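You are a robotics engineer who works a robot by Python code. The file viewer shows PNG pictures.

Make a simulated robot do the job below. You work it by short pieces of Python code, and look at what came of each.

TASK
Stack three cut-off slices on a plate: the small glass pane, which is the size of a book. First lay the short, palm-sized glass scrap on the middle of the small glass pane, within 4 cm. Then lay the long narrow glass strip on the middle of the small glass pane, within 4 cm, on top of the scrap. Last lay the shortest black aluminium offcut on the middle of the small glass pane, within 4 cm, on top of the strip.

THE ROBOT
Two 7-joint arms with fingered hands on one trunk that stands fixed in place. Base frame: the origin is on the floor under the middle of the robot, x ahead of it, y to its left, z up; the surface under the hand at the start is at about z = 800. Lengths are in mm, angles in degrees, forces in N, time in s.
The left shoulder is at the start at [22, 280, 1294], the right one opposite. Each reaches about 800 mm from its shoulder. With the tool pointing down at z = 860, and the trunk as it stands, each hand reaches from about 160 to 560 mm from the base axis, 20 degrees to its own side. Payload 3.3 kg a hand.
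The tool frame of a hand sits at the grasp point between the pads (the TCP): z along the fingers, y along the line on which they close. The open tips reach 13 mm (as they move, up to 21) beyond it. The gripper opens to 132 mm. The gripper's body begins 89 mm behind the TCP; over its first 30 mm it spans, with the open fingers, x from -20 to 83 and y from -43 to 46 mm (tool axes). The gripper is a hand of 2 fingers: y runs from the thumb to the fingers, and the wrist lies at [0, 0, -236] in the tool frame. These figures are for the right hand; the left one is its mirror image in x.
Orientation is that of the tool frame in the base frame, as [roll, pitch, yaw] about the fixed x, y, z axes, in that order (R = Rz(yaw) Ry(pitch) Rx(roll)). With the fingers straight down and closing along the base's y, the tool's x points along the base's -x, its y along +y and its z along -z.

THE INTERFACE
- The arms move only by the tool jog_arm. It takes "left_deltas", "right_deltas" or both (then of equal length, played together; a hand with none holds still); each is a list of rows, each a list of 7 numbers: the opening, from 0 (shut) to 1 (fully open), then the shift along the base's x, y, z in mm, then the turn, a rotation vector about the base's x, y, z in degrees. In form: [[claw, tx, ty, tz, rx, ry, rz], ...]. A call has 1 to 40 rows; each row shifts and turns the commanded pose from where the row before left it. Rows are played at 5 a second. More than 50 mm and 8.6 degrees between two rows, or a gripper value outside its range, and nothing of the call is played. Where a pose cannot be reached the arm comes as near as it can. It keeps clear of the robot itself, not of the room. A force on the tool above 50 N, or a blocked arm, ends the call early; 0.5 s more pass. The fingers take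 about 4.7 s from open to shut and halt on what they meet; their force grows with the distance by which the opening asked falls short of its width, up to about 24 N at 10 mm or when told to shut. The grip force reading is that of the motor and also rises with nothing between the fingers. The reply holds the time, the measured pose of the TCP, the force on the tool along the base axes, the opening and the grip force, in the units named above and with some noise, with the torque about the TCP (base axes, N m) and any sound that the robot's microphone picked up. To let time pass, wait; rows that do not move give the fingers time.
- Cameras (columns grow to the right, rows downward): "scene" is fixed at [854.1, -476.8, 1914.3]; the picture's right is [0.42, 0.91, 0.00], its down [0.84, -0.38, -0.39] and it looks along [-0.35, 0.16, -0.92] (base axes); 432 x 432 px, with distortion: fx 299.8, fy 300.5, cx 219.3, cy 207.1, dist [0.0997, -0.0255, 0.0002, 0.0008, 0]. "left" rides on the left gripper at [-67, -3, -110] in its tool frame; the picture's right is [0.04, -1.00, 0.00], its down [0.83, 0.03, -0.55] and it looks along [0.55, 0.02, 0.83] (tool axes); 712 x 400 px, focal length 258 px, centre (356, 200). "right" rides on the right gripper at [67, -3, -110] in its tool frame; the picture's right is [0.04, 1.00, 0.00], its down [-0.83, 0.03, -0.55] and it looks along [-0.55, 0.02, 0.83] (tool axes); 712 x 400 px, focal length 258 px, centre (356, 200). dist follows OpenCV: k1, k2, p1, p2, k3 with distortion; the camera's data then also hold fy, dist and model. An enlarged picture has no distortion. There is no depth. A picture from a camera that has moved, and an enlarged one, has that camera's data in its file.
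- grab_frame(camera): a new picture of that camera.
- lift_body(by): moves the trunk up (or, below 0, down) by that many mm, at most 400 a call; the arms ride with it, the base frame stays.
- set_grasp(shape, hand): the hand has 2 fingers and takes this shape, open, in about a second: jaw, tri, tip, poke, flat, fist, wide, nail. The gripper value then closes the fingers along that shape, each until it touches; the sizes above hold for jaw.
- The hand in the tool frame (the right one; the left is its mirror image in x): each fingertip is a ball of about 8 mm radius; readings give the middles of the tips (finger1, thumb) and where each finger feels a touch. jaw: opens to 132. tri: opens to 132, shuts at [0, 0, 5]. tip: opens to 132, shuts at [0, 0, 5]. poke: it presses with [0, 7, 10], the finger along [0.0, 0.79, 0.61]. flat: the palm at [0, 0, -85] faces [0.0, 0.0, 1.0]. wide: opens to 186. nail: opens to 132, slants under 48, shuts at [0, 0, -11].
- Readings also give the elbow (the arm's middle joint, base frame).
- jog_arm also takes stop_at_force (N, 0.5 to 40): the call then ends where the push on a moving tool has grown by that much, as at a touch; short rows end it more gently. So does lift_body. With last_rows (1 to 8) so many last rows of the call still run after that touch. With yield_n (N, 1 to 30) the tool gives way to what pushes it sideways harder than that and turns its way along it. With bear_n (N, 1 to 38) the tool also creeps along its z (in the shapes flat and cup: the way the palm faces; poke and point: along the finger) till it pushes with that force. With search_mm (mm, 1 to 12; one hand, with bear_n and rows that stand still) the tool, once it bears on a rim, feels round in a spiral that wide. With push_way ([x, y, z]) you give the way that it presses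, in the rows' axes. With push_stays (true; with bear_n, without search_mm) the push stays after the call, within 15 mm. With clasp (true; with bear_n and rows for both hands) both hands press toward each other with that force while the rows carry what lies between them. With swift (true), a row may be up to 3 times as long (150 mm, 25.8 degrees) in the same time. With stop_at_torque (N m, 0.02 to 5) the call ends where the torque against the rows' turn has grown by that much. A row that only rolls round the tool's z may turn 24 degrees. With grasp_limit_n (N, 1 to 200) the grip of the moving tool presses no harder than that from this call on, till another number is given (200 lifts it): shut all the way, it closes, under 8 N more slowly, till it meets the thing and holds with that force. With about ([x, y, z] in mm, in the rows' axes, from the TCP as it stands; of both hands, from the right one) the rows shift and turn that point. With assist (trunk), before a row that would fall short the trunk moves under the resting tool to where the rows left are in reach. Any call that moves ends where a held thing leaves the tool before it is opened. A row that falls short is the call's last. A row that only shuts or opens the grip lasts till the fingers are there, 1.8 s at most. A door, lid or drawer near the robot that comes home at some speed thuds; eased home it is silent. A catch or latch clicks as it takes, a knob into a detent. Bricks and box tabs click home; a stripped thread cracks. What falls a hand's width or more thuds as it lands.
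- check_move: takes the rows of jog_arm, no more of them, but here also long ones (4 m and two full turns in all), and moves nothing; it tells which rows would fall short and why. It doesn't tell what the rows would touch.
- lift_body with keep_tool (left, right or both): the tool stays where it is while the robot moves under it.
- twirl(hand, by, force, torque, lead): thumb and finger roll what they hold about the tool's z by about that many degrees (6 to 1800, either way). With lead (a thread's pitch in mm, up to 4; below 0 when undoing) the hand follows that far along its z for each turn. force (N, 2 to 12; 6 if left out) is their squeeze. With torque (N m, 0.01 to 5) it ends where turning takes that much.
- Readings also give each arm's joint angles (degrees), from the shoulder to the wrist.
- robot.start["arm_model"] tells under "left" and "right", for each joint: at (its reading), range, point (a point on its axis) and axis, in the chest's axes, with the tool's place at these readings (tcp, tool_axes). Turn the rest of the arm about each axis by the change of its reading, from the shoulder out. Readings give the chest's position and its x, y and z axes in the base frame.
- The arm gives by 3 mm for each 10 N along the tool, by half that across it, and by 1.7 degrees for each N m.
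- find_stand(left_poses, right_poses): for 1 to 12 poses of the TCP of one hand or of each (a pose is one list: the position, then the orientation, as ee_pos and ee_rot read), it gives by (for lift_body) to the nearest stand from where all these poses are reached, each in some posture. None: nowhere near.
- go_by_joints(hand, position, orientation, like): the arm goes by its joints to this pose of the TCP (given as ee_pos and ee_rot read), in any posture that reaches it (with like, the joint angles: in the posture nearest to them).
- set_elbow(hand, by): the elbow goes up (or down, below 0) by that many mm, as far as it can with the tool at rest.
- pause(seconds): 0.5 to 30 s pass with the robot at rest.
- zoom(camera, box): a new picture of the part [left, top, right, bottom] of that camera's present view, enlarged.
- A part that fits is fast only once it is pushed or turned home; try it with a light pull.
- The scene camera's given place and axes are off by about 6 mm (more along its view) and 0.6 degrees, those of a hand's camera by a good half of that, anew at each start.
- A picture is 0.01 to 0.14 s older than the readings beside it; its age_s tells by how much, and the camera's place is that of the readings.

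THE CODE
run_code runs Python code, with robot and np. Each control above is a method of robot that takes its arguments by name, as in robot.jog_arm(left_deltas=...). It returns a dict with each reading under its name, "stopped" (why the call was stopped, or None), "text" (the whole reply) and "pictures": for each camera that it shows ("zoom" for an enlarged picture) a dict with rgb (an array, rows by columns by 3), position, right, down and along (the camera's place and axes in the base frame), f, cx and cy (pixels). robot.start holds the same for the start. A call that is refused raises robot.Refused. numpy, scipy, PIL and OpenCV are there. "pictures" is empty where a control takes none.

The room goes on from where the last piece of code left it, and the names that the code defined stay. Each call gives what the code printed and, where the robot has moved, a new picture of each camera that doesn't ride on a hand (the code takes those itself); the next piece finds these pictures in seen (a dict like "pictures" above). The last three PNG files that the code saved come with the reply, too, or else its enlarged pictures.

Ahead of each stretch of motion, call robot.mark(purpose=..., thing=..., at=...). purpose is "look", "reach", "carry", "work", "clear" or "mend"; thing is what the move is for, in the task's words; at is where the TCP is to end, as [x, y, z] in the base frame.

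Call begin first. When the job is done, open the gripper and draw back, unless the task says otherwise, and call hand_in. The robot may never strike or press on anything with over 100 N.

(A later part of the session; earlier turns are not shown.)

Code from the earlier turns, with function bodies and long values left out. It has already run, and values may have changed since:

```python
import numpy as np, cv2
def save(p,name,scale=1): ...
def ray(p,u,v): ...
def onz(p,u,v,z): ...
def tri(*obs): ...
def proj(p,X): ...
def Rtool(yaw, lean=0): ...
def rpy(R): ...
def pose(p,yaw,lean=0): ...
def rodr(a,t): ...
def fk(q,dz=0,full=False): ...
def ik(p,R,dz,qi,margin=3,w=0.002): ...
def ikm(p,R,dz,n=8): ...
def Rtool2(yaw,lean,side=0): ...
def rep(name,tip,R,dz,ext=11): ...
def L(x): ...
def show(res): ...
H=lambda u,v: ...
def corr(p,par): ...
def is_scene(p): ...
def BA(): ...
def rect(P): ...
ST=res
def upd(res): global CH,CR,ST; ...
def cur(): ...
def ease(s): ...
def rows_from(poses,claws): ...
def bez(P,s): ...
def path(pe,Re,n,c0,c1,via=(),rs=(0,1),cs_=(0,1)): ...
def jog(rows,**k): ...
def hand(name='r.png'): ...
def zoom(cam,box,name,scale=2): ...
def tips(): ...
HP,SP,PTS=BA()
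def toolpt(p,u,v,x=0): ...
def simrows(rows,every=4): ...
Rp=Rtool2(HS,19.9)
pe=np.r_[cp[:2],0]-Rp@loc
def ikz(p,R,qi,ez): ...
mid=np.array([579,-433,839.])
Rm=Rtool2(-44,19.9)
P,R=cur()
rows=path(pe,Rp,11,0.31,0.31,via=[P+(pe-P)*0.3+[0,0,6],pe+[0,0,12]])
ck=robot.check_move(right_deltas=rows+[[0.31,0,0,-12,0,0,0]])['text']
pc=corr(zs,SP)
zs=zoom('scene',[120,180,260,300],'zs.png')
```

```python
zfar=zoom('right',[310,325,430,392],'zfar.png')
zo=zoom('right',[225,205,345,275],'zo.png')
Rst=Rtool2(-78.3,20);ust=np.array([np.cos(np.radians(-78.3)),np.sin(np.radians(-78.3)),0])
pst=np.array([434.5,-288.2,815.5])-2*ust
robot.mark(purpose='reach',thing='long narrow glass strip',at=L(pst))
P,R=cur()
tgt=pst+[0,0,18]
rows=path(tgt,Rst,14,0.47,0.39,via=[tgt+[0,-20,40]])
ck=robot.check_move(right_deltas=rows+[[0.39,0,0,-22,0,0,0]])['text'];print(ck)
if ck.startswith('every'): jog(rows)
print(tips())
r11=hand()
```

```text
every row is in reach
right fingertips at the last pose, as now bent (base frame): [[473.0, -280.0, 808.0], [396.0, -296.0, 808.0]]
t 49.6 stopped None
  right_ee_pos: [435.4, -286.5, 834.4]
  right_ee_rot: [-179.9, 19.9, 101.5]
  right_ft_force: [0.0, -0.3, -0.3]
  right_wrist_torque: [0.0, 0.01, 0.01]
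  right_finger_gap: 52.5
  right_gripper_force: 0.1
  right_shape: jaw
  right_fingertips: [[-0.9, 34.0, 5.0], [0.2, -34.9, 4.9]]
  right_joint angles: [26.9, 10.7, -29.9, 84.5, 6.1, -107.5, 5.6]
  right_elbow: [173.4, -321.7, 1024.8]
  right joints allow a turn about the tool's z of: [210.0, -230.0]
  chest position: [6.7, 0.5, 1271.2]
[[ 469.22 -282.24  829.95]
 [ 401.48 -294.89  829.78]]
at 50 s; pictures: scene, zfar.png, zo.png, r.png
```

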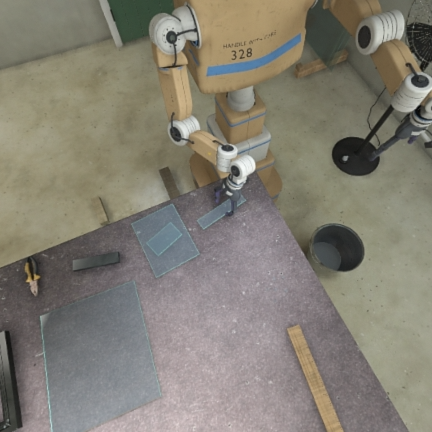

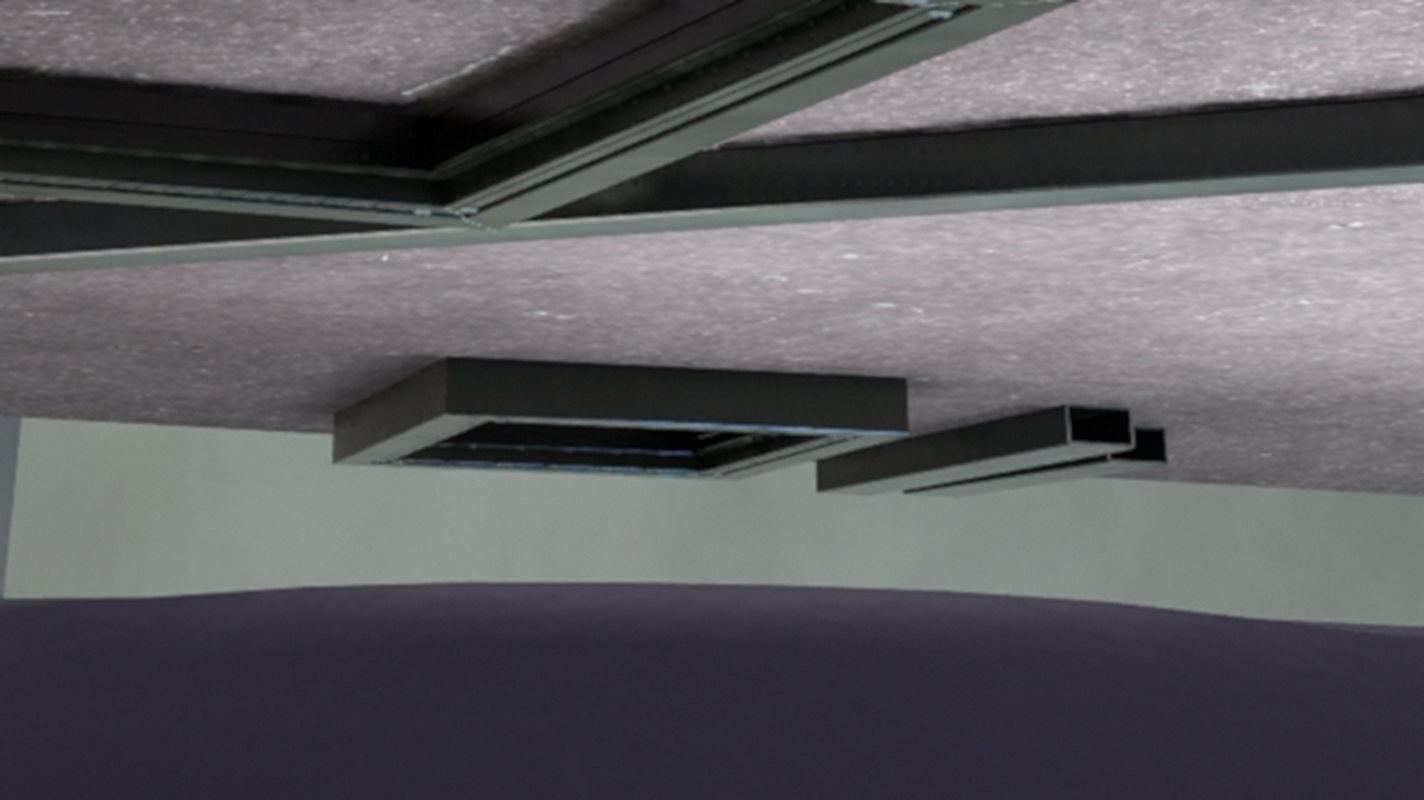

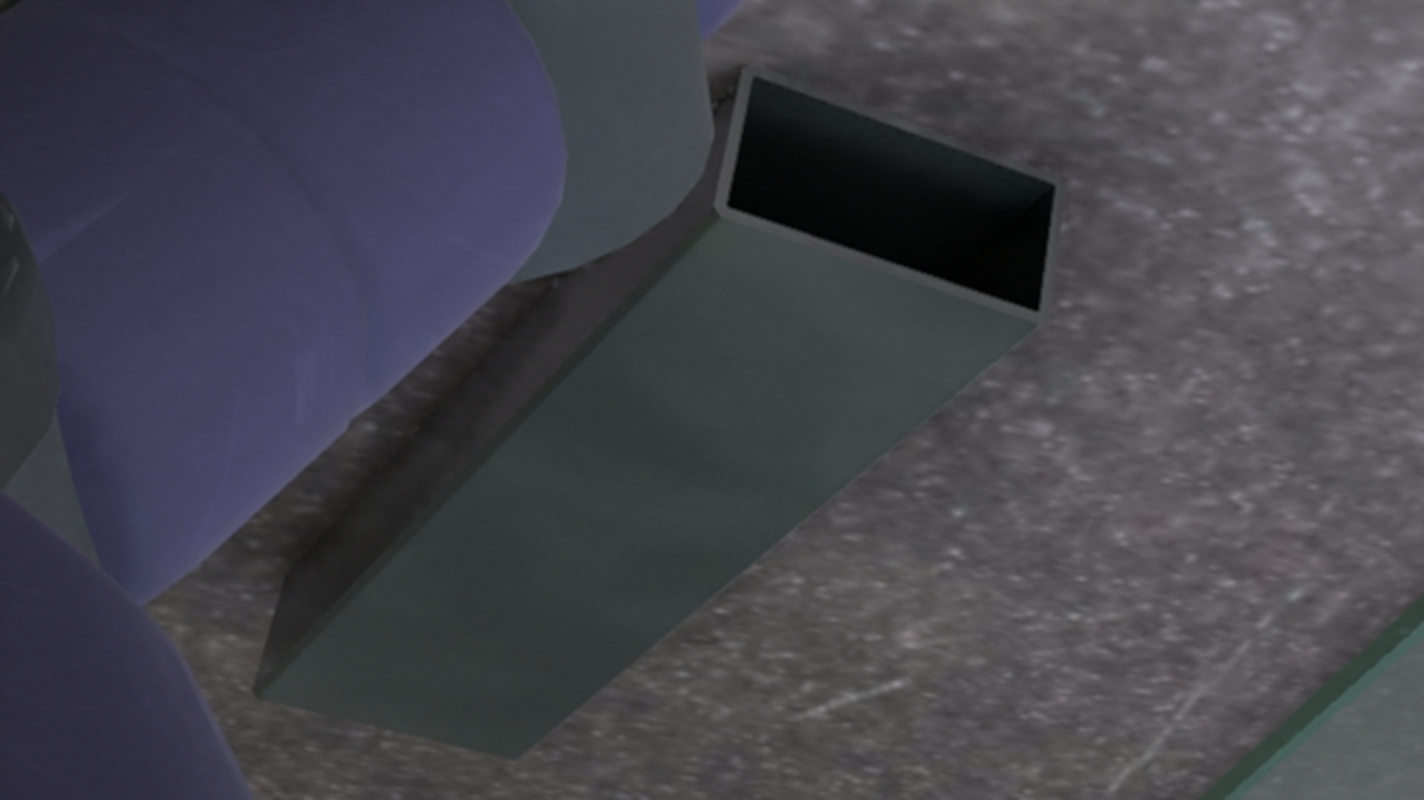

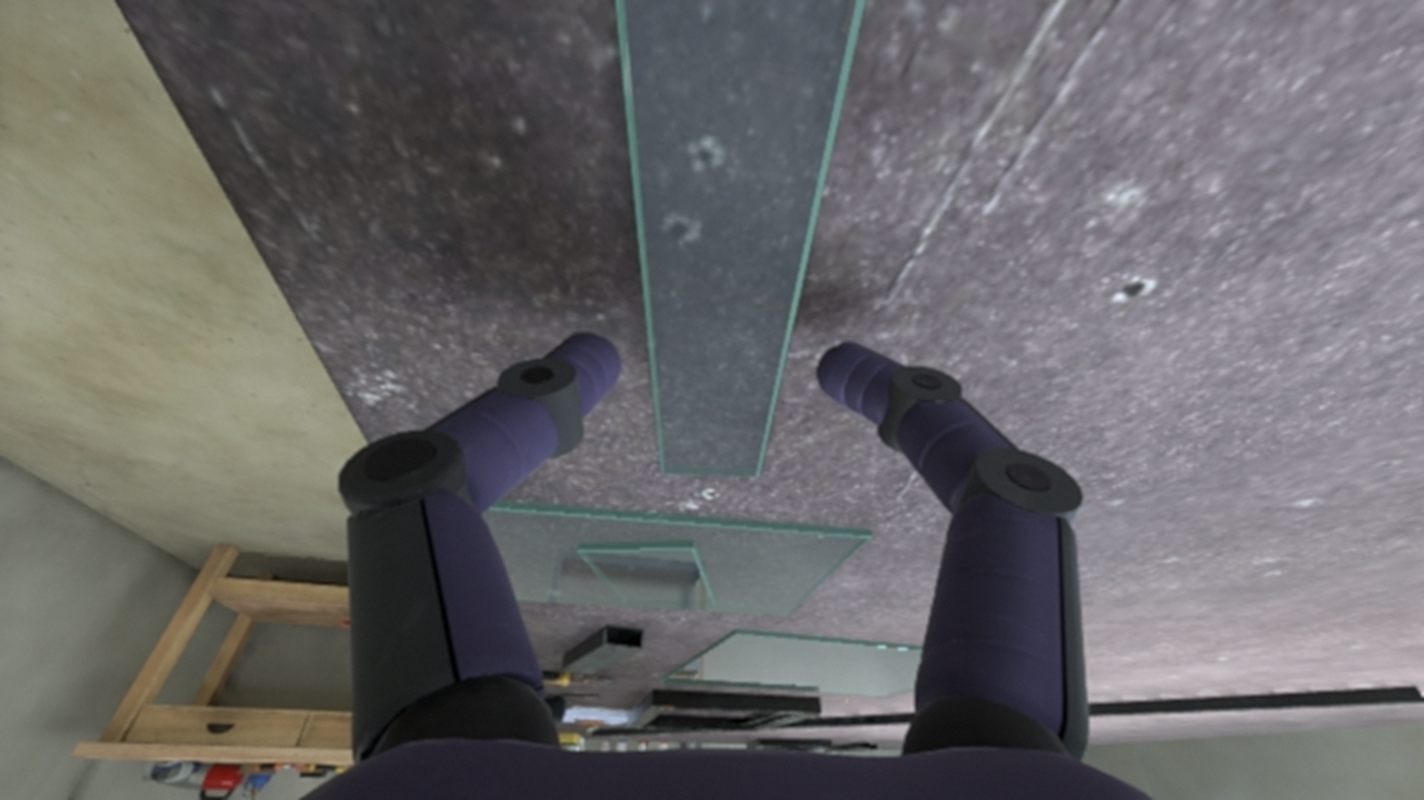

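```python
pc=corr(r11,HP);ps=corr(zs,SP)
A=[onz(pc,*H(*uv),804.3) for uv in [(615,0),(865,0),(760,476),(661,474)]]
rect(A);e=(A[2]+A[3])/2;print(e,e-ust*105.6)
for a,b in [((682,229),(645,218)),((706,154),(676,208)),((1134,290),(751,388)),((709,494),(457,369))]:
    print(onz(pc,*H(*a),800.3),onz(ps,*H(*b),800.3))
pf=corr(zfar,HP);print('far tube length',np.linalg.norm(onz(pf,*H(1067,406),800)-onz(pf,*H(818,461),800)))
```

```text
centre [ 438.37 -301.58  804.3 ] len 179.1 wid 45.3 heading -78.2
[ 456.67 -389.22  804.3 ] [ 435.25 -285.81  804.3 ]
[ 419.42 -266.41  800.3 ] [ 417.35 -268.    800.3 ]
[ 421.   -245.14  800.3 ] [ 419.21 -246.59  800.3 ]
[ 551.51 -254.26  800.3 ] [ 550.38 -255.58  800.3 ]
[ 462.27 -416.2   800.3 ] [ 462.99 -419.04  800.3 ]
far tube length 352.7086924992807
at 50 s; pictures: none, as the robot has not moved
```

```python
jog([[0.39,-0.07,0.6,-5,0,0,0]]*3+[[0.39,0,0,-1,0,0,0]]*8,stop_at_force=2)
print(tips())
if ST['stopped'] and ST['right_ee_pos'][2]<817:
    jog([[c,0,0,0,0,0,0] for c in (0.36,0.33,0.30,0.27,0.24,0.21,0.18,0.15,0.12,0.12,0.12)],grasp_limit_n=8)
zz=zoom('right',[230,130,490,260],'zz.png')
zs_=zoom('scene',[185,170,257,242],'zs.png')
```

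```text
t 52.0 stopped stopped in row 10 (right hand): the force on the tool changed by as much as was asked; the commanded pose now lies on the row's line, as far along as the tool got
  right_ee_pos: [434.8, -284.6, 815.5]
  right_ee_rot: [-179.9, 19.9, 101.5]
  right_ft_force: [0.2, 0.2, -0.7]
  right_wrist_torque: [-0.03, -0.01, 0.0]
  right_finger_gap: 52.8
  right_gripper_force: 0.0
  right_shape: jaw
  right_fingertips: [[-0.9, 34.0, 5.0], [0.2, -34.9, 4.9]]
  right_joint angles: [26.3, 10.3, -30.6, 81.4, 6.3, -104.1, 6.4]
  right_elbow: [169.6, -318.4, 1022.1]
  right joints allow a turn about the tool's z of: [220.0, -240.0]
  chest position: [6.7, 0.5, 1271.2]
  stopped in row 10 (right hand): the force on the tool changed by as much as was asked; the commanded pose now lies on the row's line, as far along as the tool got
[[ 468.62 -280.34  811.05]
 [ 400.88 -292.99  810.88]]
t 54.6 stopped None
  right_ee_pos: [434.4, -285.2, 816.1]
  right_ee_rot: [-179.9, 19.9, 101.5]
  right_ft_force: [1.4, -0.2, 4.3]
  right_mean force: [0.74, 0.08, 2.54]
  right_wrist_torque: [-0.01, 0.03, 0.0]
  right_finger_gap: 31.9
  right_gripper_force: 7.8
  right_shape: jaw
  right_fingertips: [[0.4, 21.9, 3.5], [-0.8, -21.2, 3.8]]
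  right_touch: [[2.2, 19.4, 13.2], [2.0, -24.4, 11.2]]
  right_joint angles: [26.5, 10.2, -30.6, 81.3, 6.3, -104.1, 6.4]
  right_elbow: [169.4, -318.9, 1023.8]
  right joints allow a turn about the tool's z of: [220.0, -240.0]
  chest position: [6.6, 0.7, 1271.2]
at 55 s; pictures: scene, zz.png, zs.png
```

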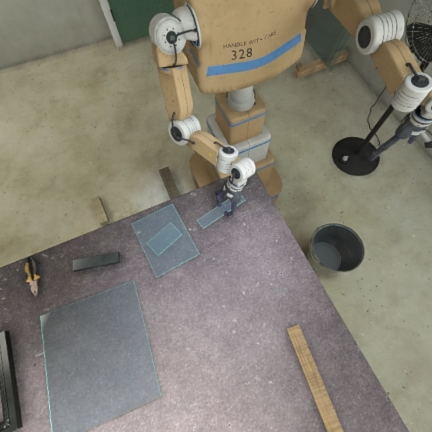

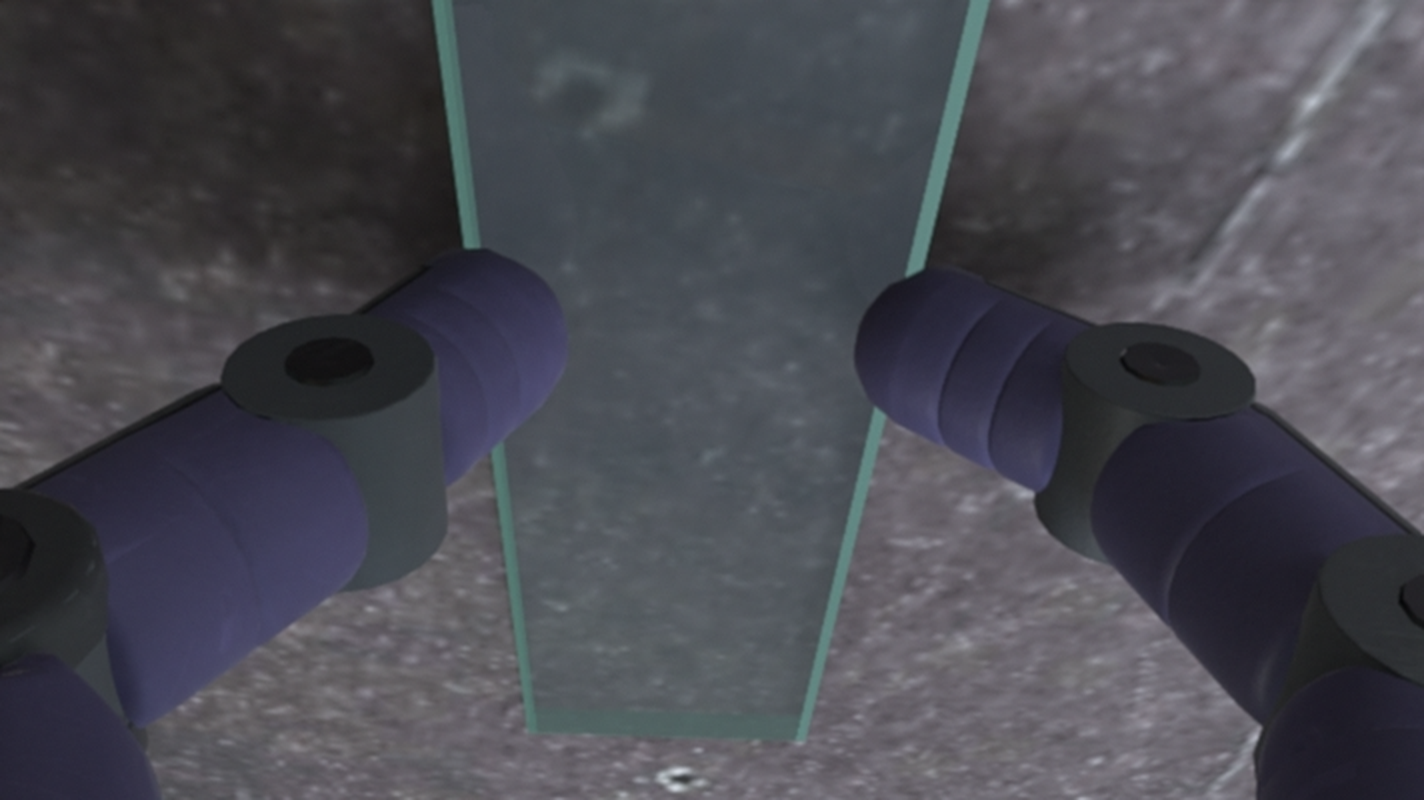

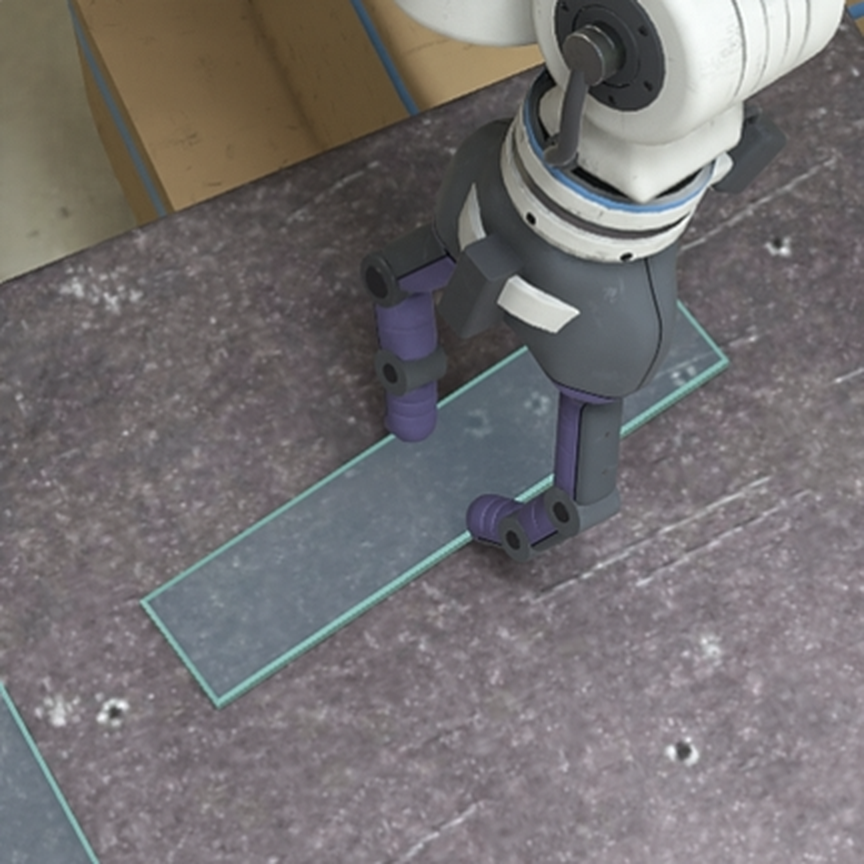

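```python
robot.mark(purpose='carry',thing='long narrow glass strip',at=[451.5,-534.0,825.0])
jog([[0.12,0,0,dz,0,0,0] for dz in (1.5,2.5,4,5,5,4,3)])
r12=hand()
zs_=zoom('scene',[120,180,260,300],'zs.png')
```

```text
t 55.9 stopped stopped in row 5 (right hand): the held thing left the tool; the commanded pose is now the measured one
  right_ee_pos: [433.1, -285.4, 833.6]
  right_ee_rot: [-180.0, 19.9, 101.5]
  right_ft_force: [0.4, 0.6, 0.3]
  right_wrist_torque: [0.0, 0.0, -0.01]
  right_finger_gap: 20.8
  right_gripper_force: 2.0
  right_shape: jaw
  right_fingertips: [[0.2, 15.7, 4.8], [0.7, -19.2, 4.6]]
  right_joint angles: [26.7, 10.7, -30.1, 84.5, 6.1, -107.4, 6.0]
  right_elbow: [171.0, -319.4, 1023.5]
  right joints allow a turn about the tool's z of: [210.0, -230.0]
  chest position: [6.6, 0.4, 1271.2]
  stopped in row 5 (right hand): the held thing left the tool; the commanded pose is now the measured one
at 56 s; pictures: scene, r.png, zs.png
```

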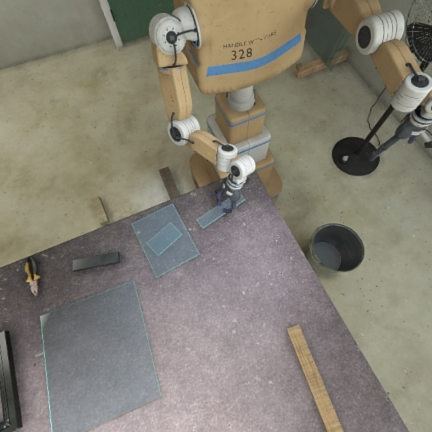

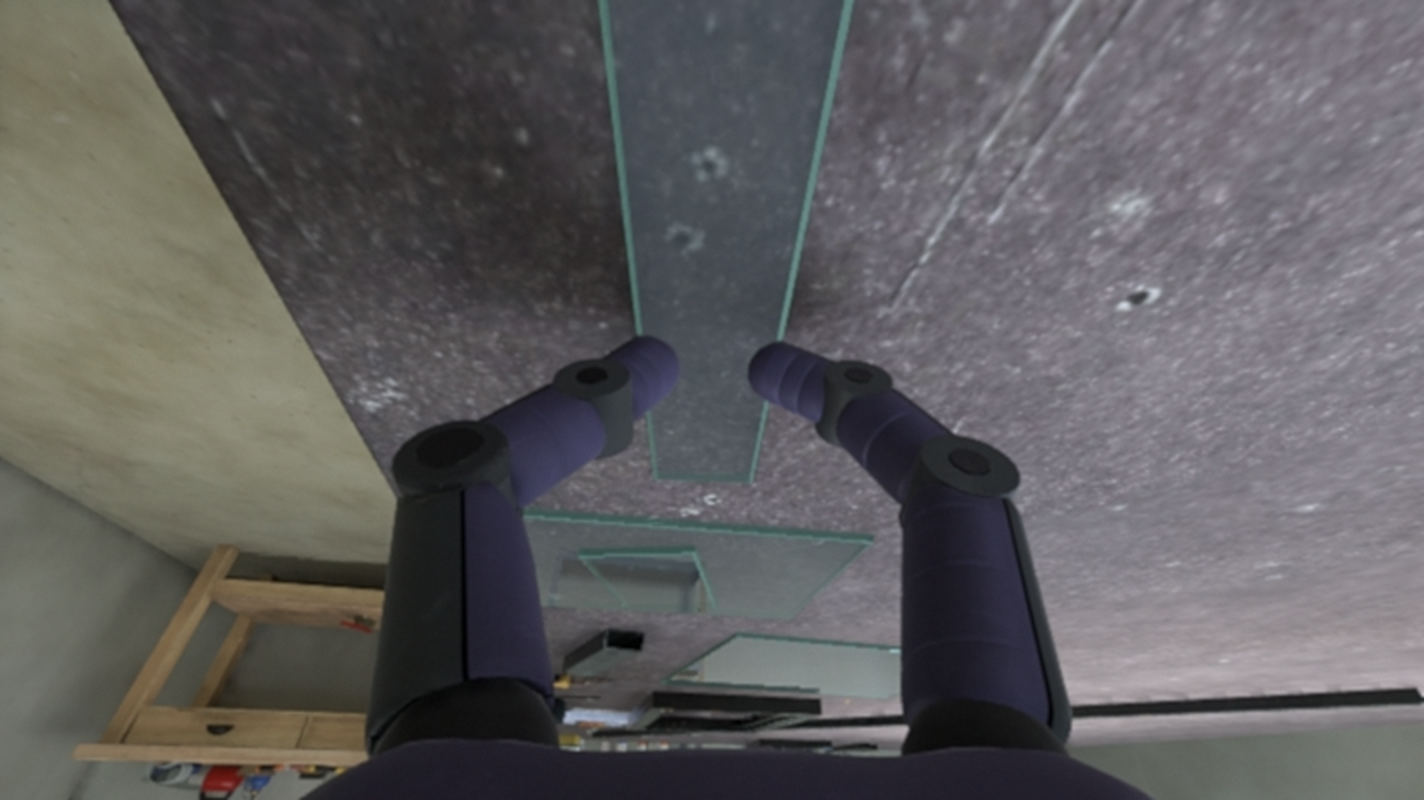

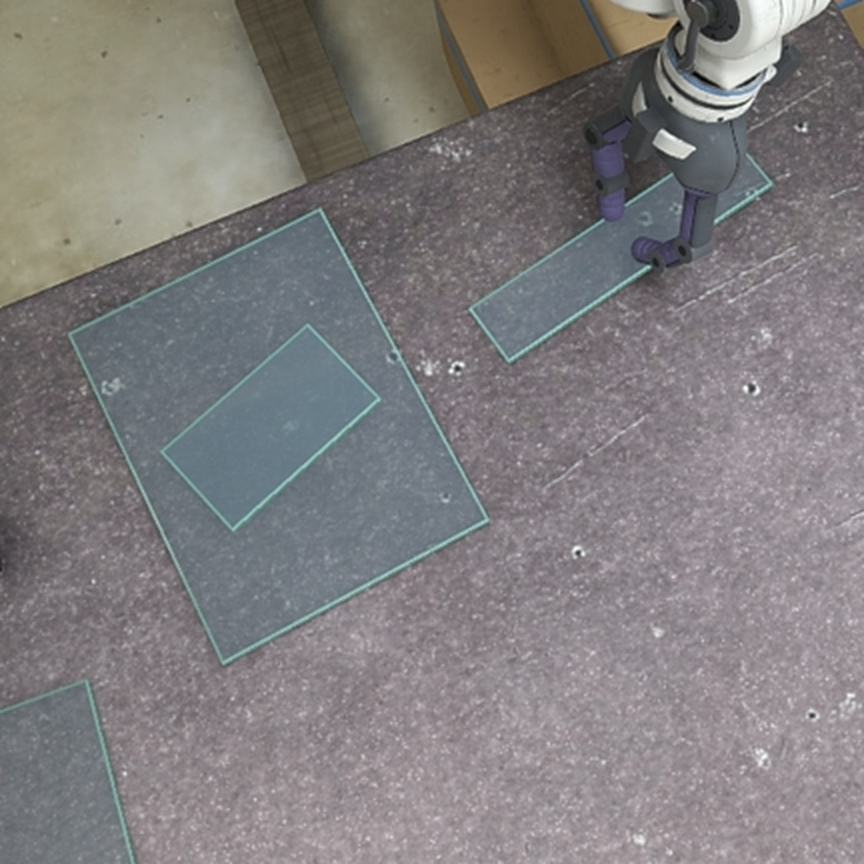

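```python
pc=corr(r12,HP)
A=[onz(pc,*H(*uv),804.3) for uv in [(598,0),(855,0),(754,483),(654,481)]]
rect(A);e=(A[2]+A[3])/2;uu=e-(A[0]+A[1])/2;uu/=np.linalg.norm(uu);cst=e-uu*105.6;hst=np.degrees(np.arctan2(uu[1],uu[0]));print(cst,hst)
robot.mark(purpose='mend',thing='long narrow glass strip',at=L([cst[0],cst[1],800]))
res=upd(robot.set_grasp(shape='nail',hand='right'))
Rst=Rtool2(hst,0)
rows=path(np.array([cst[0],cst[1],826.]),Rst,14,0.9,0.36,cs_=(0,0.7))
ck=robot.check_move(right_deltas=rows+[[0.36,0,0,-30,0,0,0]])['text'];print(ck)
if ck.startswith('every'): jog(rows,grasp_limit_n=10)
print(tips())
r13=hand()
zz=zoom('right',[230,130,490,260],'zz.png')
zs_=zoom('scene',[185,170,257,242],'zs.png')
```

```text
centre [ 434.8  -302.74  804.3 ] len 183.2 wid 46.1 heading -78.4
[ 431.98 -289.03  804.3 ] -78.37862159953832
every row is in reach
right fingertips at the last pose, as now bent (base frame): [[505.0, -274.0, 790.0], [361.0, -304.0, 790.0]]
t 59.8 stopped None
  right_ee_pos: [433.7, -290.1, 826.0]
  right_ee_rot: [179.8, 0.2, 101.5]
  right_ft_force: [1.0, 0.4, 0.7]
  right_wrist_torque: [0.02, 0.03, 0.0]
  right_finger_gap: 48.0
  right_gripper_force: 0.2
  right_shape: nail
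  right_fingertips: [[-0.1, 30.8, -11.3], [0.2, -32.4, -9.9]]
  right_joint angles: [23.6, 1.3, -1.1, 83.4, 5.1, -106.1, -15.9]
  right_elbow: [164.0, -288.2, 1014.3]
  right joints allow a turn about the tool's z of: [240.0, -210.0]
  chest position: [6.7, 0.3, 1271.2]
[[ 463.85 -284.03  837.41]
 [ 401.87 -296.34  835.79]]
at 60 s; pictures: scene, r.png, zz.png, zs.png
```

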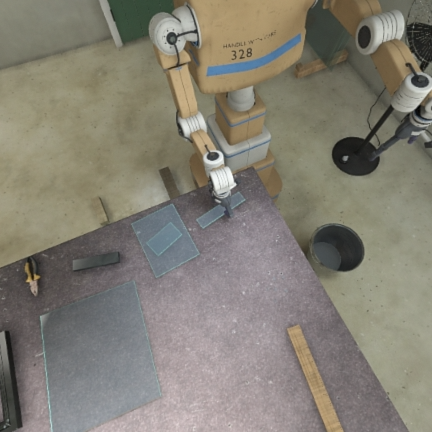

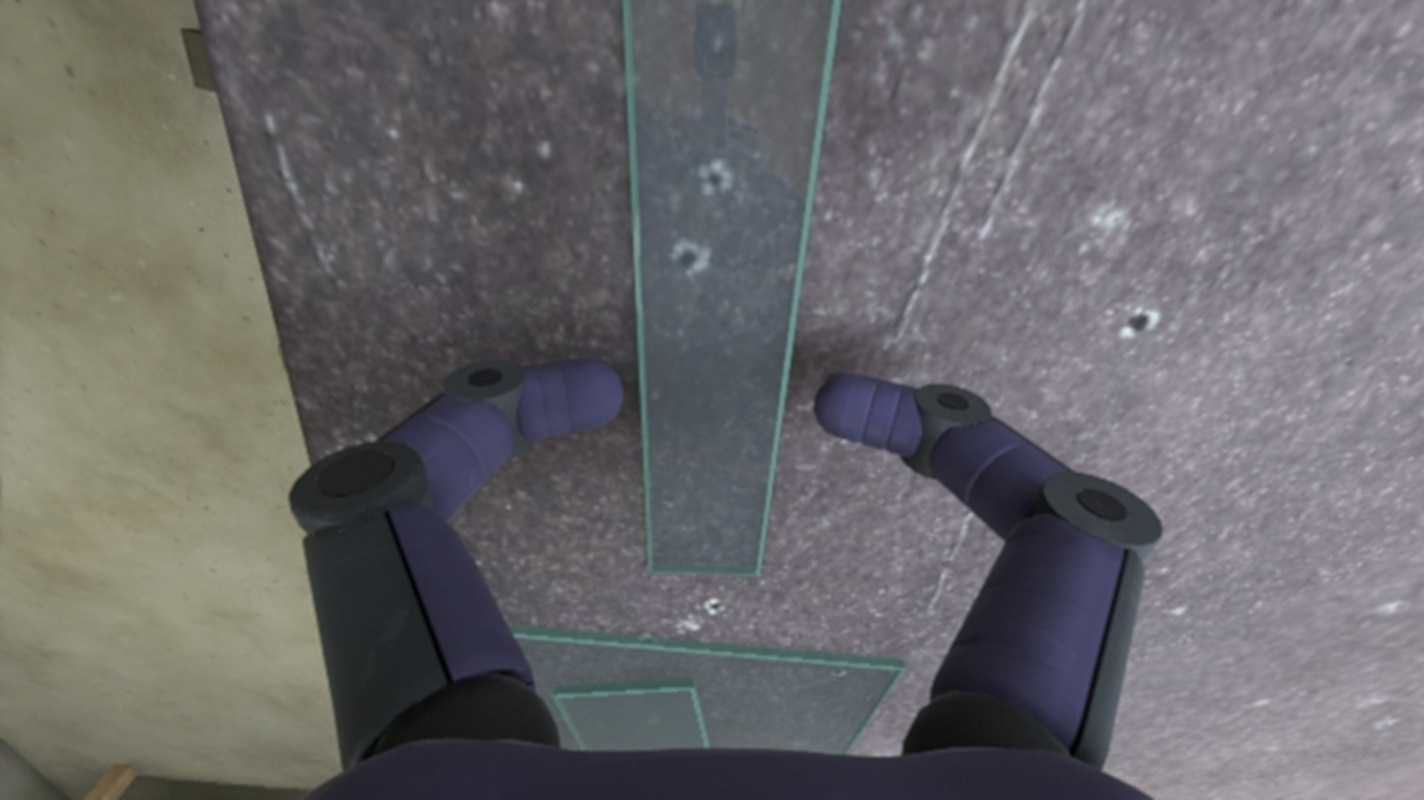

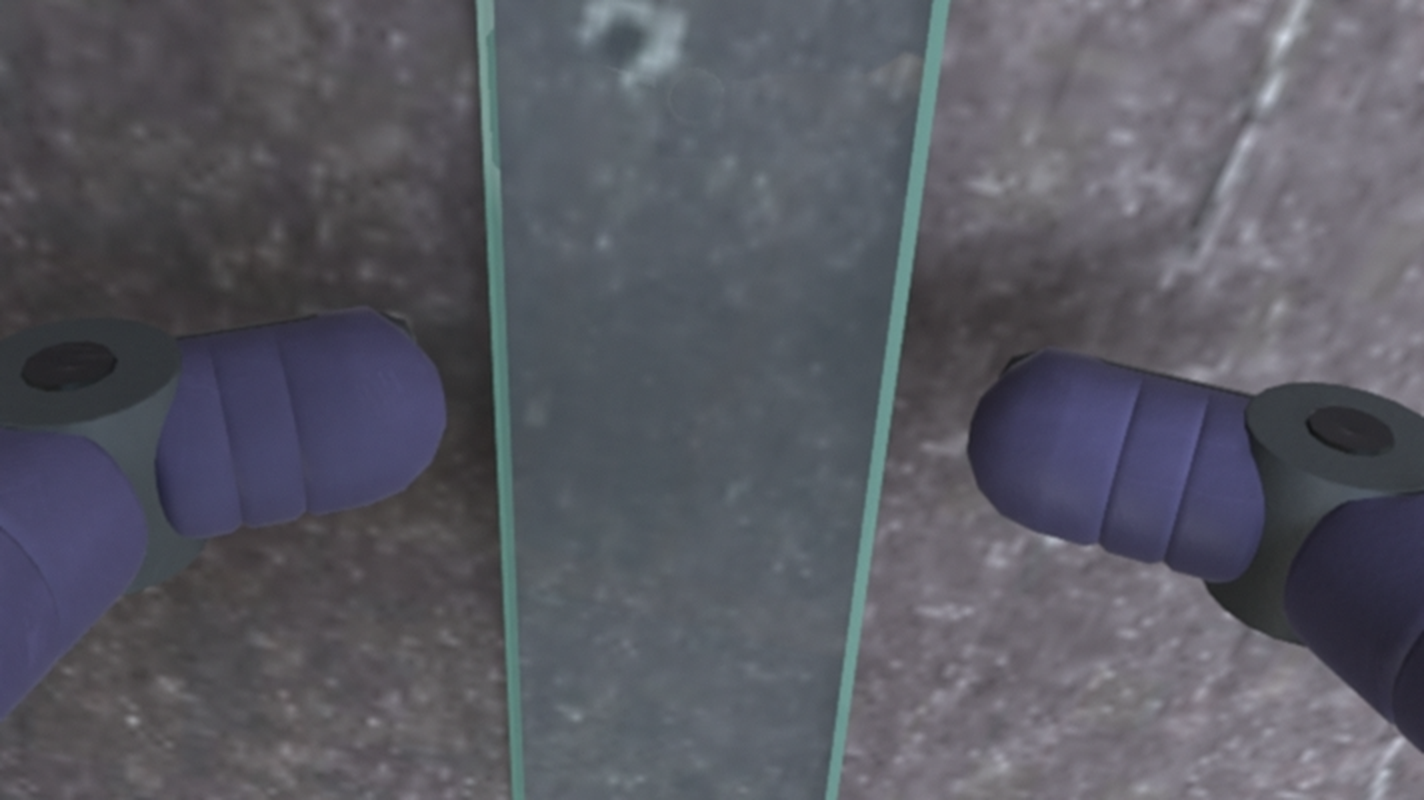

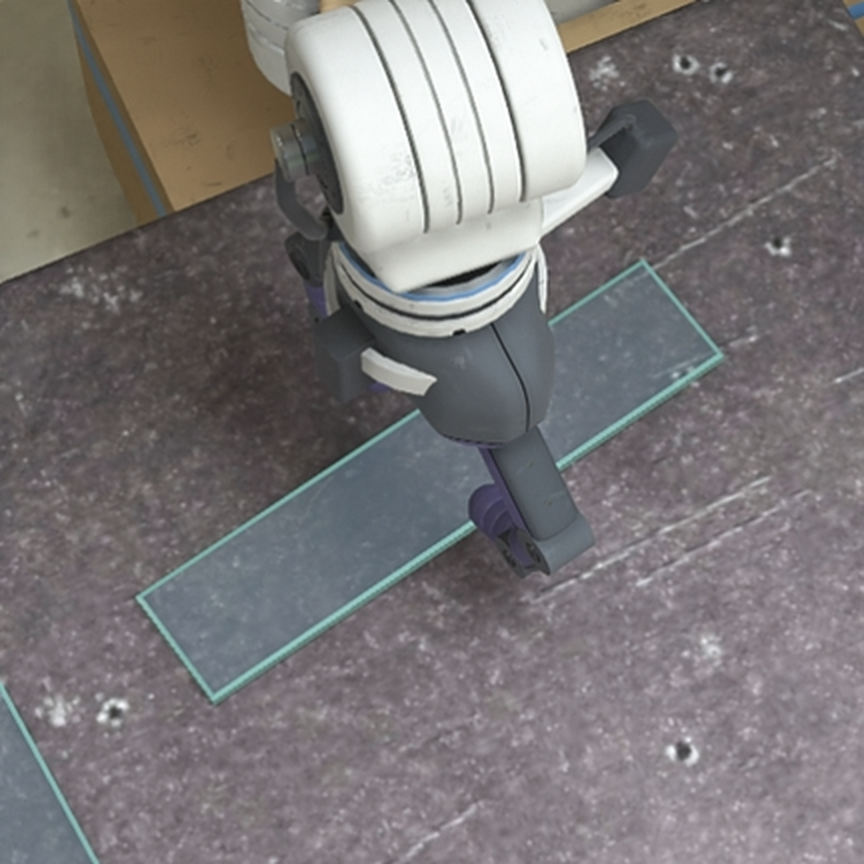

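```python
pc=corr(r13,HP)
A=[onz(pc,*H(*uv),804.3) for uv in [(622,0),(841,0),(762,575),(647,573)]]
rect(A);e=(A[2]+A[3])/2;uu=e-(A[0]+A[1])/2;uu/=np.linalg.norm(uu);cst2=e-uu*105.6;print(cst2)
t1=toolpt(zz,*H(1062,446));t2=toolpt(zz,*H(352,402));print(t1,t2)
print('inner',toolpt(zz,*H(968,443)),toolpt(zz,*H(446,410)))
P,R=cur();pz=corr(zz,HP)
print('edges in tool',R.T@(onz(pz,*H(488,300),804.3)-P),R.T@(onz(pz,*H(910,300),804.3)-P))
print('nail corners',toolpt(zz,*H(404,316),5),toolpt(zz,*H(1012,357),5))
print('dist',toolpt(zz,*H(69,366),9.5),toolpt(zz,*H(1350,430),9.5))
print(robot.check_move(right_deltas=[[0.36,0,0,0,0,0,0]])['text'])
ps=corr(zs_,SP);rect([onz(ps,*H(*uv),804.3) for uv in [(643,260),(724,357),(214,702),(136,597)]])
for a,b in [((1139,322),(682,751)),((714,606),(114,711))]:
    print(onz(pc,*H(*a),800.3),onz(ps,*H(*b),800.3))
```

```text
centre [ 434.85 -301.6   804.3 ] len 185.7 wid 46.3 heading -78.3
[ 432.26 -289.12  804.3 ]
[ 0.   31.76 -7.76] [  0.   -33.35  -4.69]
inner [ 0.   23.13 -7.82] [  0.   -24.61  -5.47]
edges in tool [ -3.15 -24.15  21.63] [-1.26 21.81 21.78]
nail corners [  5.   -29.53   2.88] [ 5.   27.69 -0.57]
dist [  9.5  -53.34 -15.51] [  9.5   51.37 -18.15]
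every row is in reach
right fingertips at the last pose, as now bent (base frame): [[464.0, -283.0, 836.0], [402.0, -295.0, 835.0]]
centre [ 430.72 -289.82  804.3 ] len 209.8 wid 45.2 heading -78.3
[ 552.98 -254.32  800.3 ] [ 550.65 -255.5   800.3 ]
[ 464.06 -417.97  800.3 ] [ 462.19 -418.57  800.3 ]
at 60 s; pictures: scene
```

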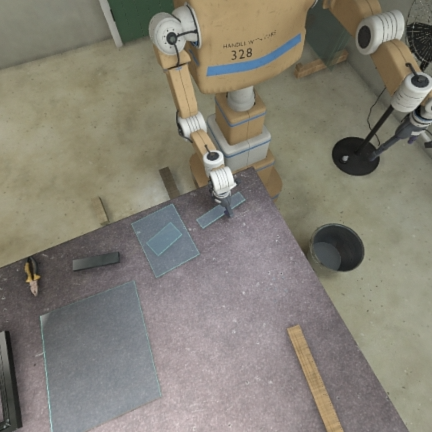

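```python
robot.mark(purpose='reach',thing='long narrow glass strip',at=[433.1,-289.2,797.5])
jog([[0.36,-0.15,0.2,-5.5,0,0,0]]*4+[[0.36,0,0,-1.2,0,0,0]]*9,stop_at_force=3)
jog([[0.36,0,0,0,0,0,0]]*4,bear_n=4)
print(tips())
zz=zoom('right',[230,130,490,260],'zz.png')
```

```text
t 62.7 stopped stopped in row 11 (right hand): the force on the tool changed by as much as was asked; the commanded pose now lies on the row's line, as far along as the tool got
  right_ee_pos: [433.3, -288.6, 797.0]
  right_ee_rot: [179.8, 0.3, 101.5]
  right_ft_force: [0.5, 0.1, 2.6]
  right_wrist_torque: [0.01, 0.06, -0.02]
  right_finger_gap: 48.7
  right_gripper_force: 0.0
  right_shape: nail
  right_fingertips: [[-0.1, 32.1, -11.2], [0.2, -32.8, -11.0]]
  right_touch: [-, [2.0, -27.9, -1.3]]
  right_joint angles: [22.9, 0.9, -1.0, 78.8, 5.0, -100.7, -15.8]
  right_elbow: [157.0, -283.4, 1012.3]
  right joints allow a turn about the tool's z of: [250.0, -230.0]
  chest position: [6.6, 0.5, 1271.2]
  stopped in row 11 (right hand): the force on the tool changed by as much as was asked; the commanded pose now lies on the row's line, as far along as the tool got
t 63.8 stopped None
  right_ee_pos: [432.9, -288.8, 796.6]
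  right_ee_rot: [179.8, 0.3, 101.5]
  right_ft_force: [-0.1, -0.2, 3.9]
  right_mean force: [-0.05, 0.0, 3.25]
  right_wrist_torque: [0.02, 0.03, -0.02]
  right_finger_gap: 48.4
  right_gripper_force: 0.2
  right_shape: nail
  right_fingertips: [[-0.1, 32.1, -11.2], [-0.8, -32.3, -10.6]]
  right_touch: [[1.6, 27.1, -3.1], [1.2, -27.7, -2.9]]
  right_joint angles: [22.8, 0.9, -1.0, 78.7, 5.0, -100.6, -15.8]
  right_elbow: [157.0, -283.4, 1012.3]
  right joints allow a turn about the tool's z of: [250.0, -230.0]
  chest position: [6.2, 0.6, 1271.2]
[[ 464.33 -282.45  807.91]
 [ 401.36 -295.98  807.09]]
at 64 s; pictures: scene, zz.png
```

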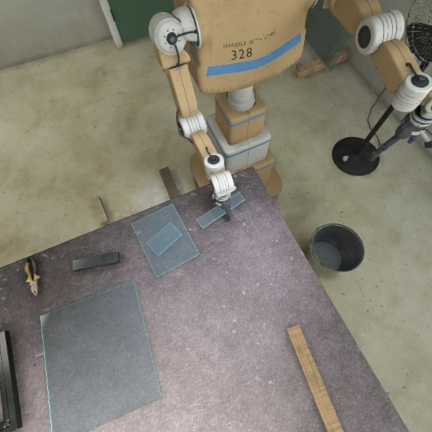

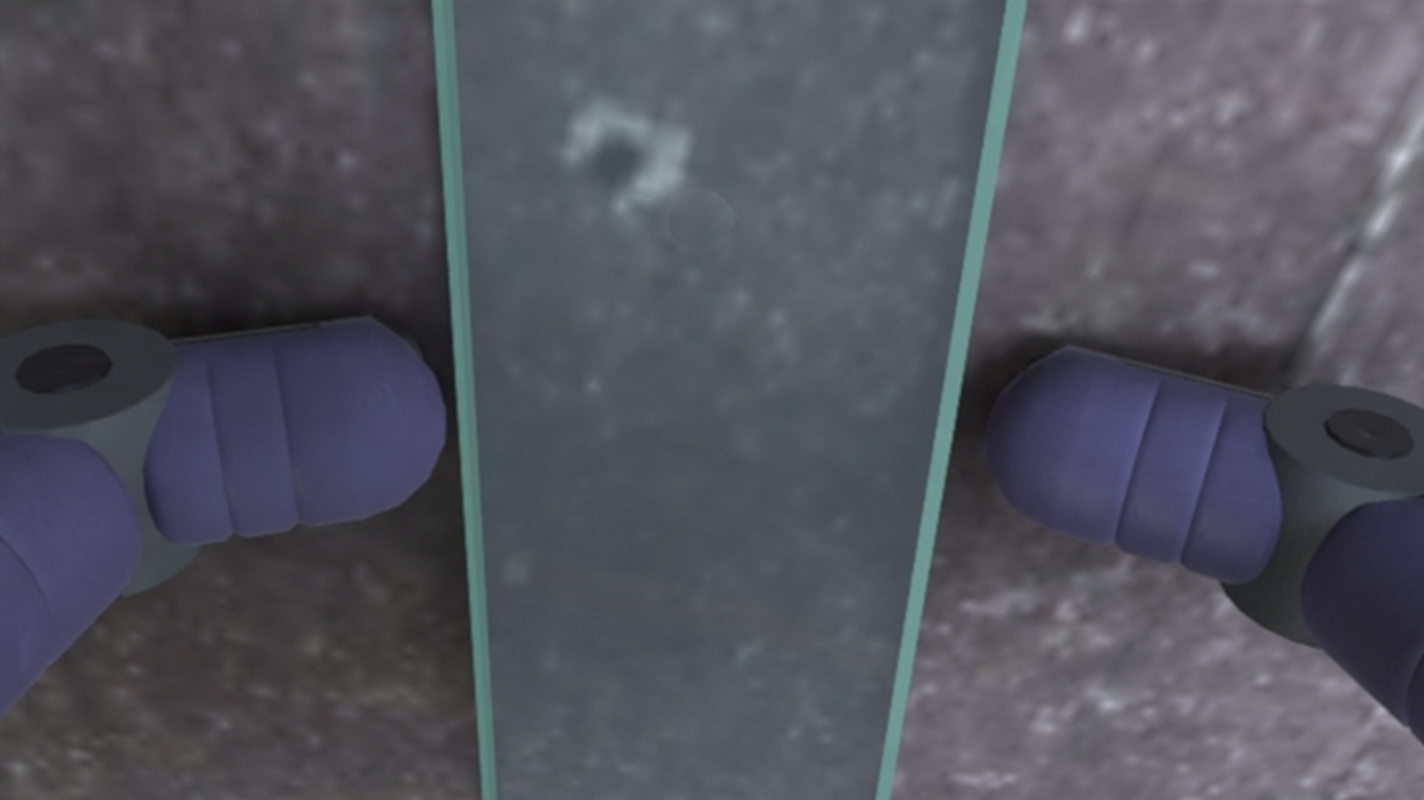

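```python
jog([[0,0,0,0,0,0,0]],bear_n=3,grasp_limit_n=5)
print(tips())
zz=zoom('right',[230,130,490,260],'zz.png')
r14=hand()
```

```text
t 64.9 stopped None
  right_ee_pos: [431.5, -288.6, 796.6]
  right_ee_rot: [179.8, 0.3, 101.5]
  right_ft_force: [-1.1, -1.0, 3.2]
  right_wrist_torque: [0.0, 0.02, 0.02]
  right_finger_gap: 39.7
  right_gripper_force: 5.1
  right_shape: nail
  right_fingertips: [[-0.4, 27.7, -11.0], [0.5, -26.9, -11.2]]
  right_touch: [[-0.1, 23.0, -8.9], [0.2, -22.4, -7.0]]
  right_joint angles: [22.7, 0.9, -1.0, 79.0, 5.0, -100.7, -15.8]
  right_elbow: [159.8, -284.7, 1009.0]
  right joints allow a turn about the tool's z of: [250.0, -230.0]
  chest position: [6.4, 0.5, 1271.2]
[[ 458.67 -283.42  807.7 ]
 [ 404.99 -293.42  807.7 ]]
at 65 s; pictures: scene, zz.png, r.png
```

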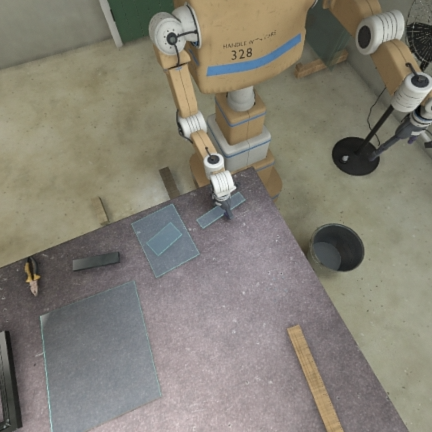

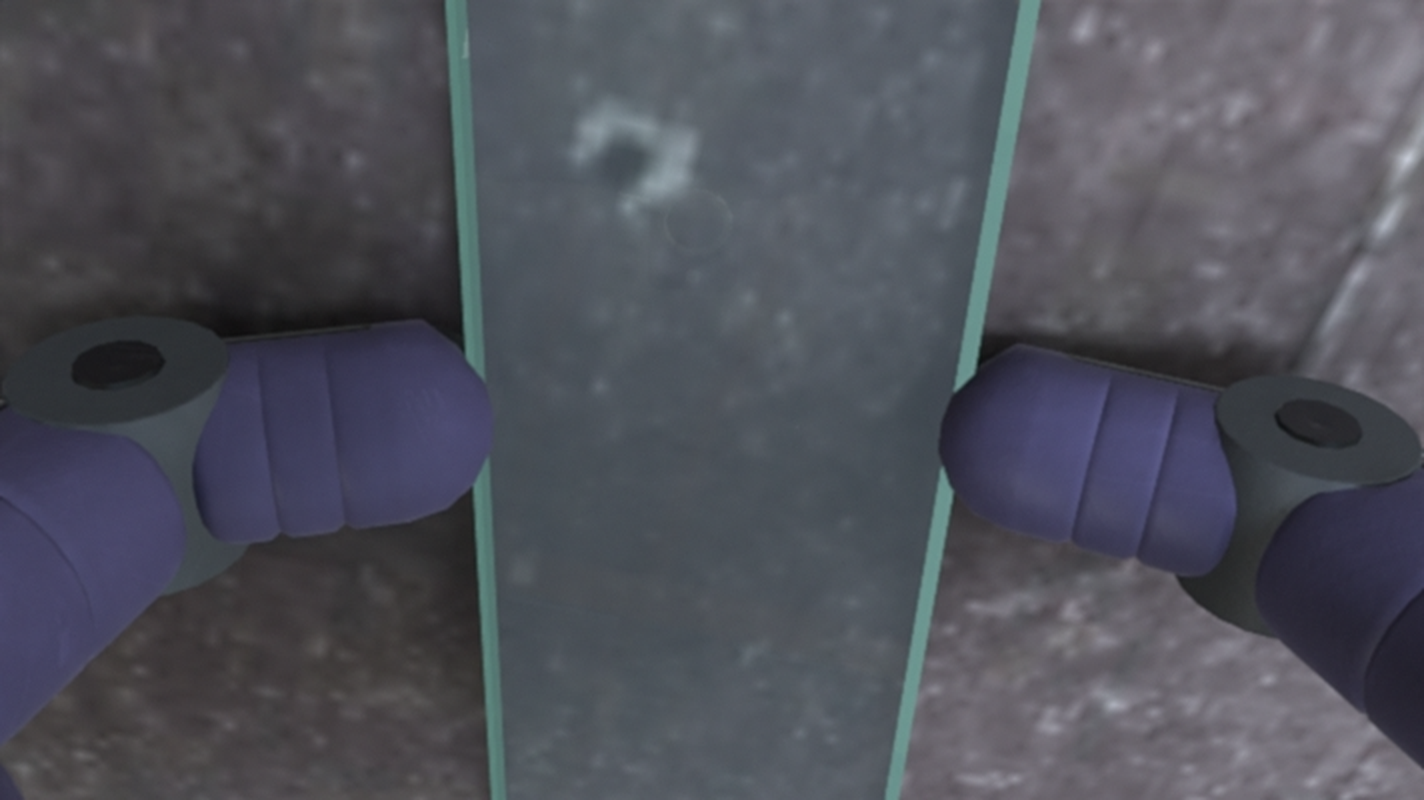

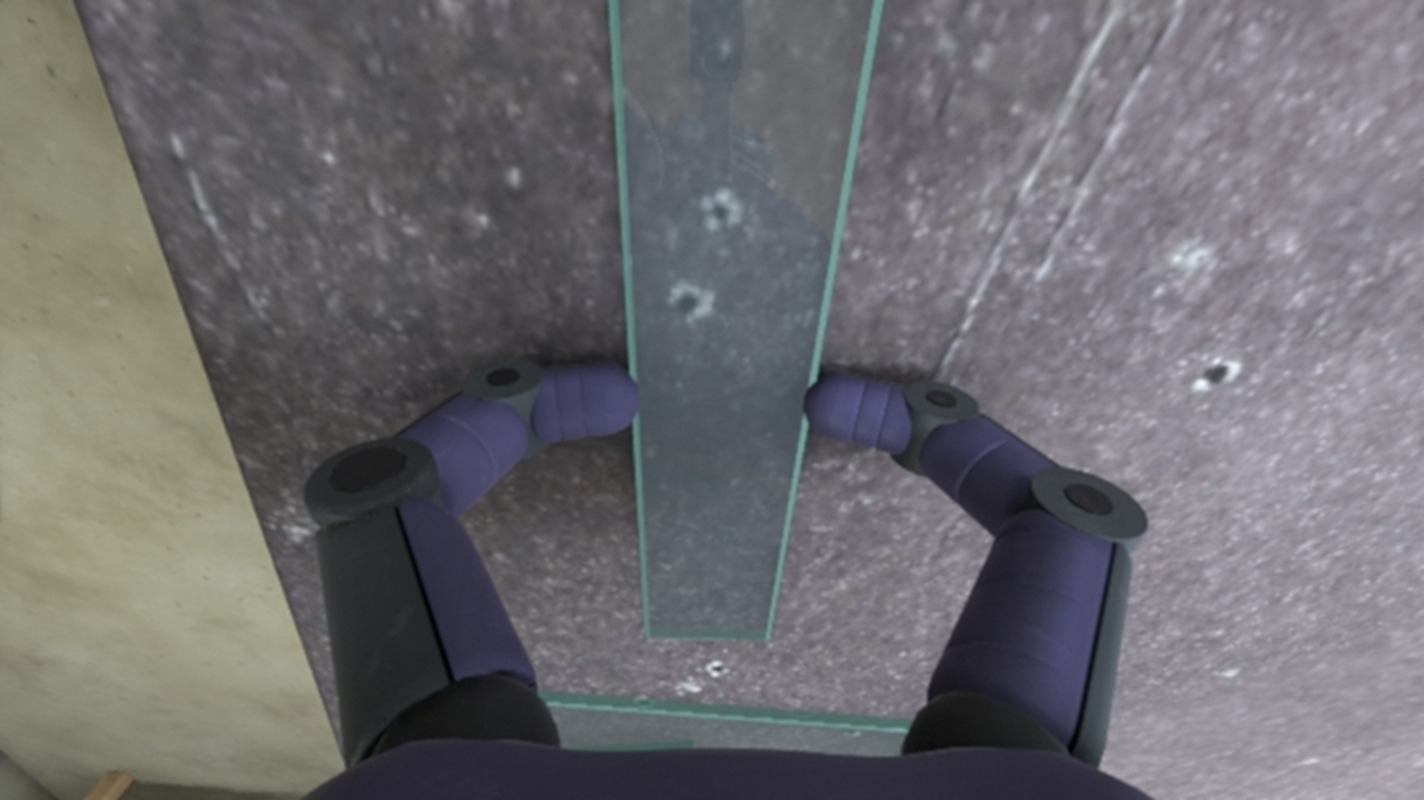

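```python
robot.mark(purpose='carry',thing='long narrow glass strip',at=[452.5,-536.0,805.5])
jog([[0,0,0,dz,0,0,0] for dz in (2,4,6,7,6,4)])
print(tips())
r15=hand()
zz=zoom('right',[230,130,490,260],'zz.png')
zs_=zoom('scene',[120,180,260,300],'zs.png')
```

```text
t 66.4 stopped None
  right_ee_pos: [434.1, -288.4, 824.0]
  right_ee_rot: [179.7, 0.3, 101.5]
  right_ft_force: [0.0, 0.2, -1.6]
  right_wrist_torque: [-0.01, 0.0, -0.01]
  right_finger_gap: 38.4
  right_gripper_force: 4.6
  right_shape: nail
  right_fingertips: [[0.4, 26.9, -11.4], [0.5, -26.9, -11.2]]
  right_touch: [[-0.5, 24.0, -3.6], [-0.1, -22.0, -3.0]]
  right_joint angles: [23.6, 1.3, -1.3, 83.6, 4.9, -106.1, -15.5]
  right_elbow: [163.3, -286.4, 1014.6]
  right joints allow a turn about the tool's z of: [240.0, -210.0]
  chest position: [6.8, 0.4, 1271.2]
[[ 460.31 -282.6   835.54]
 [ 407.57 -293.23  835.06]]
at 66 s; pictures: scene, r.png, zz.png, zs.png
```

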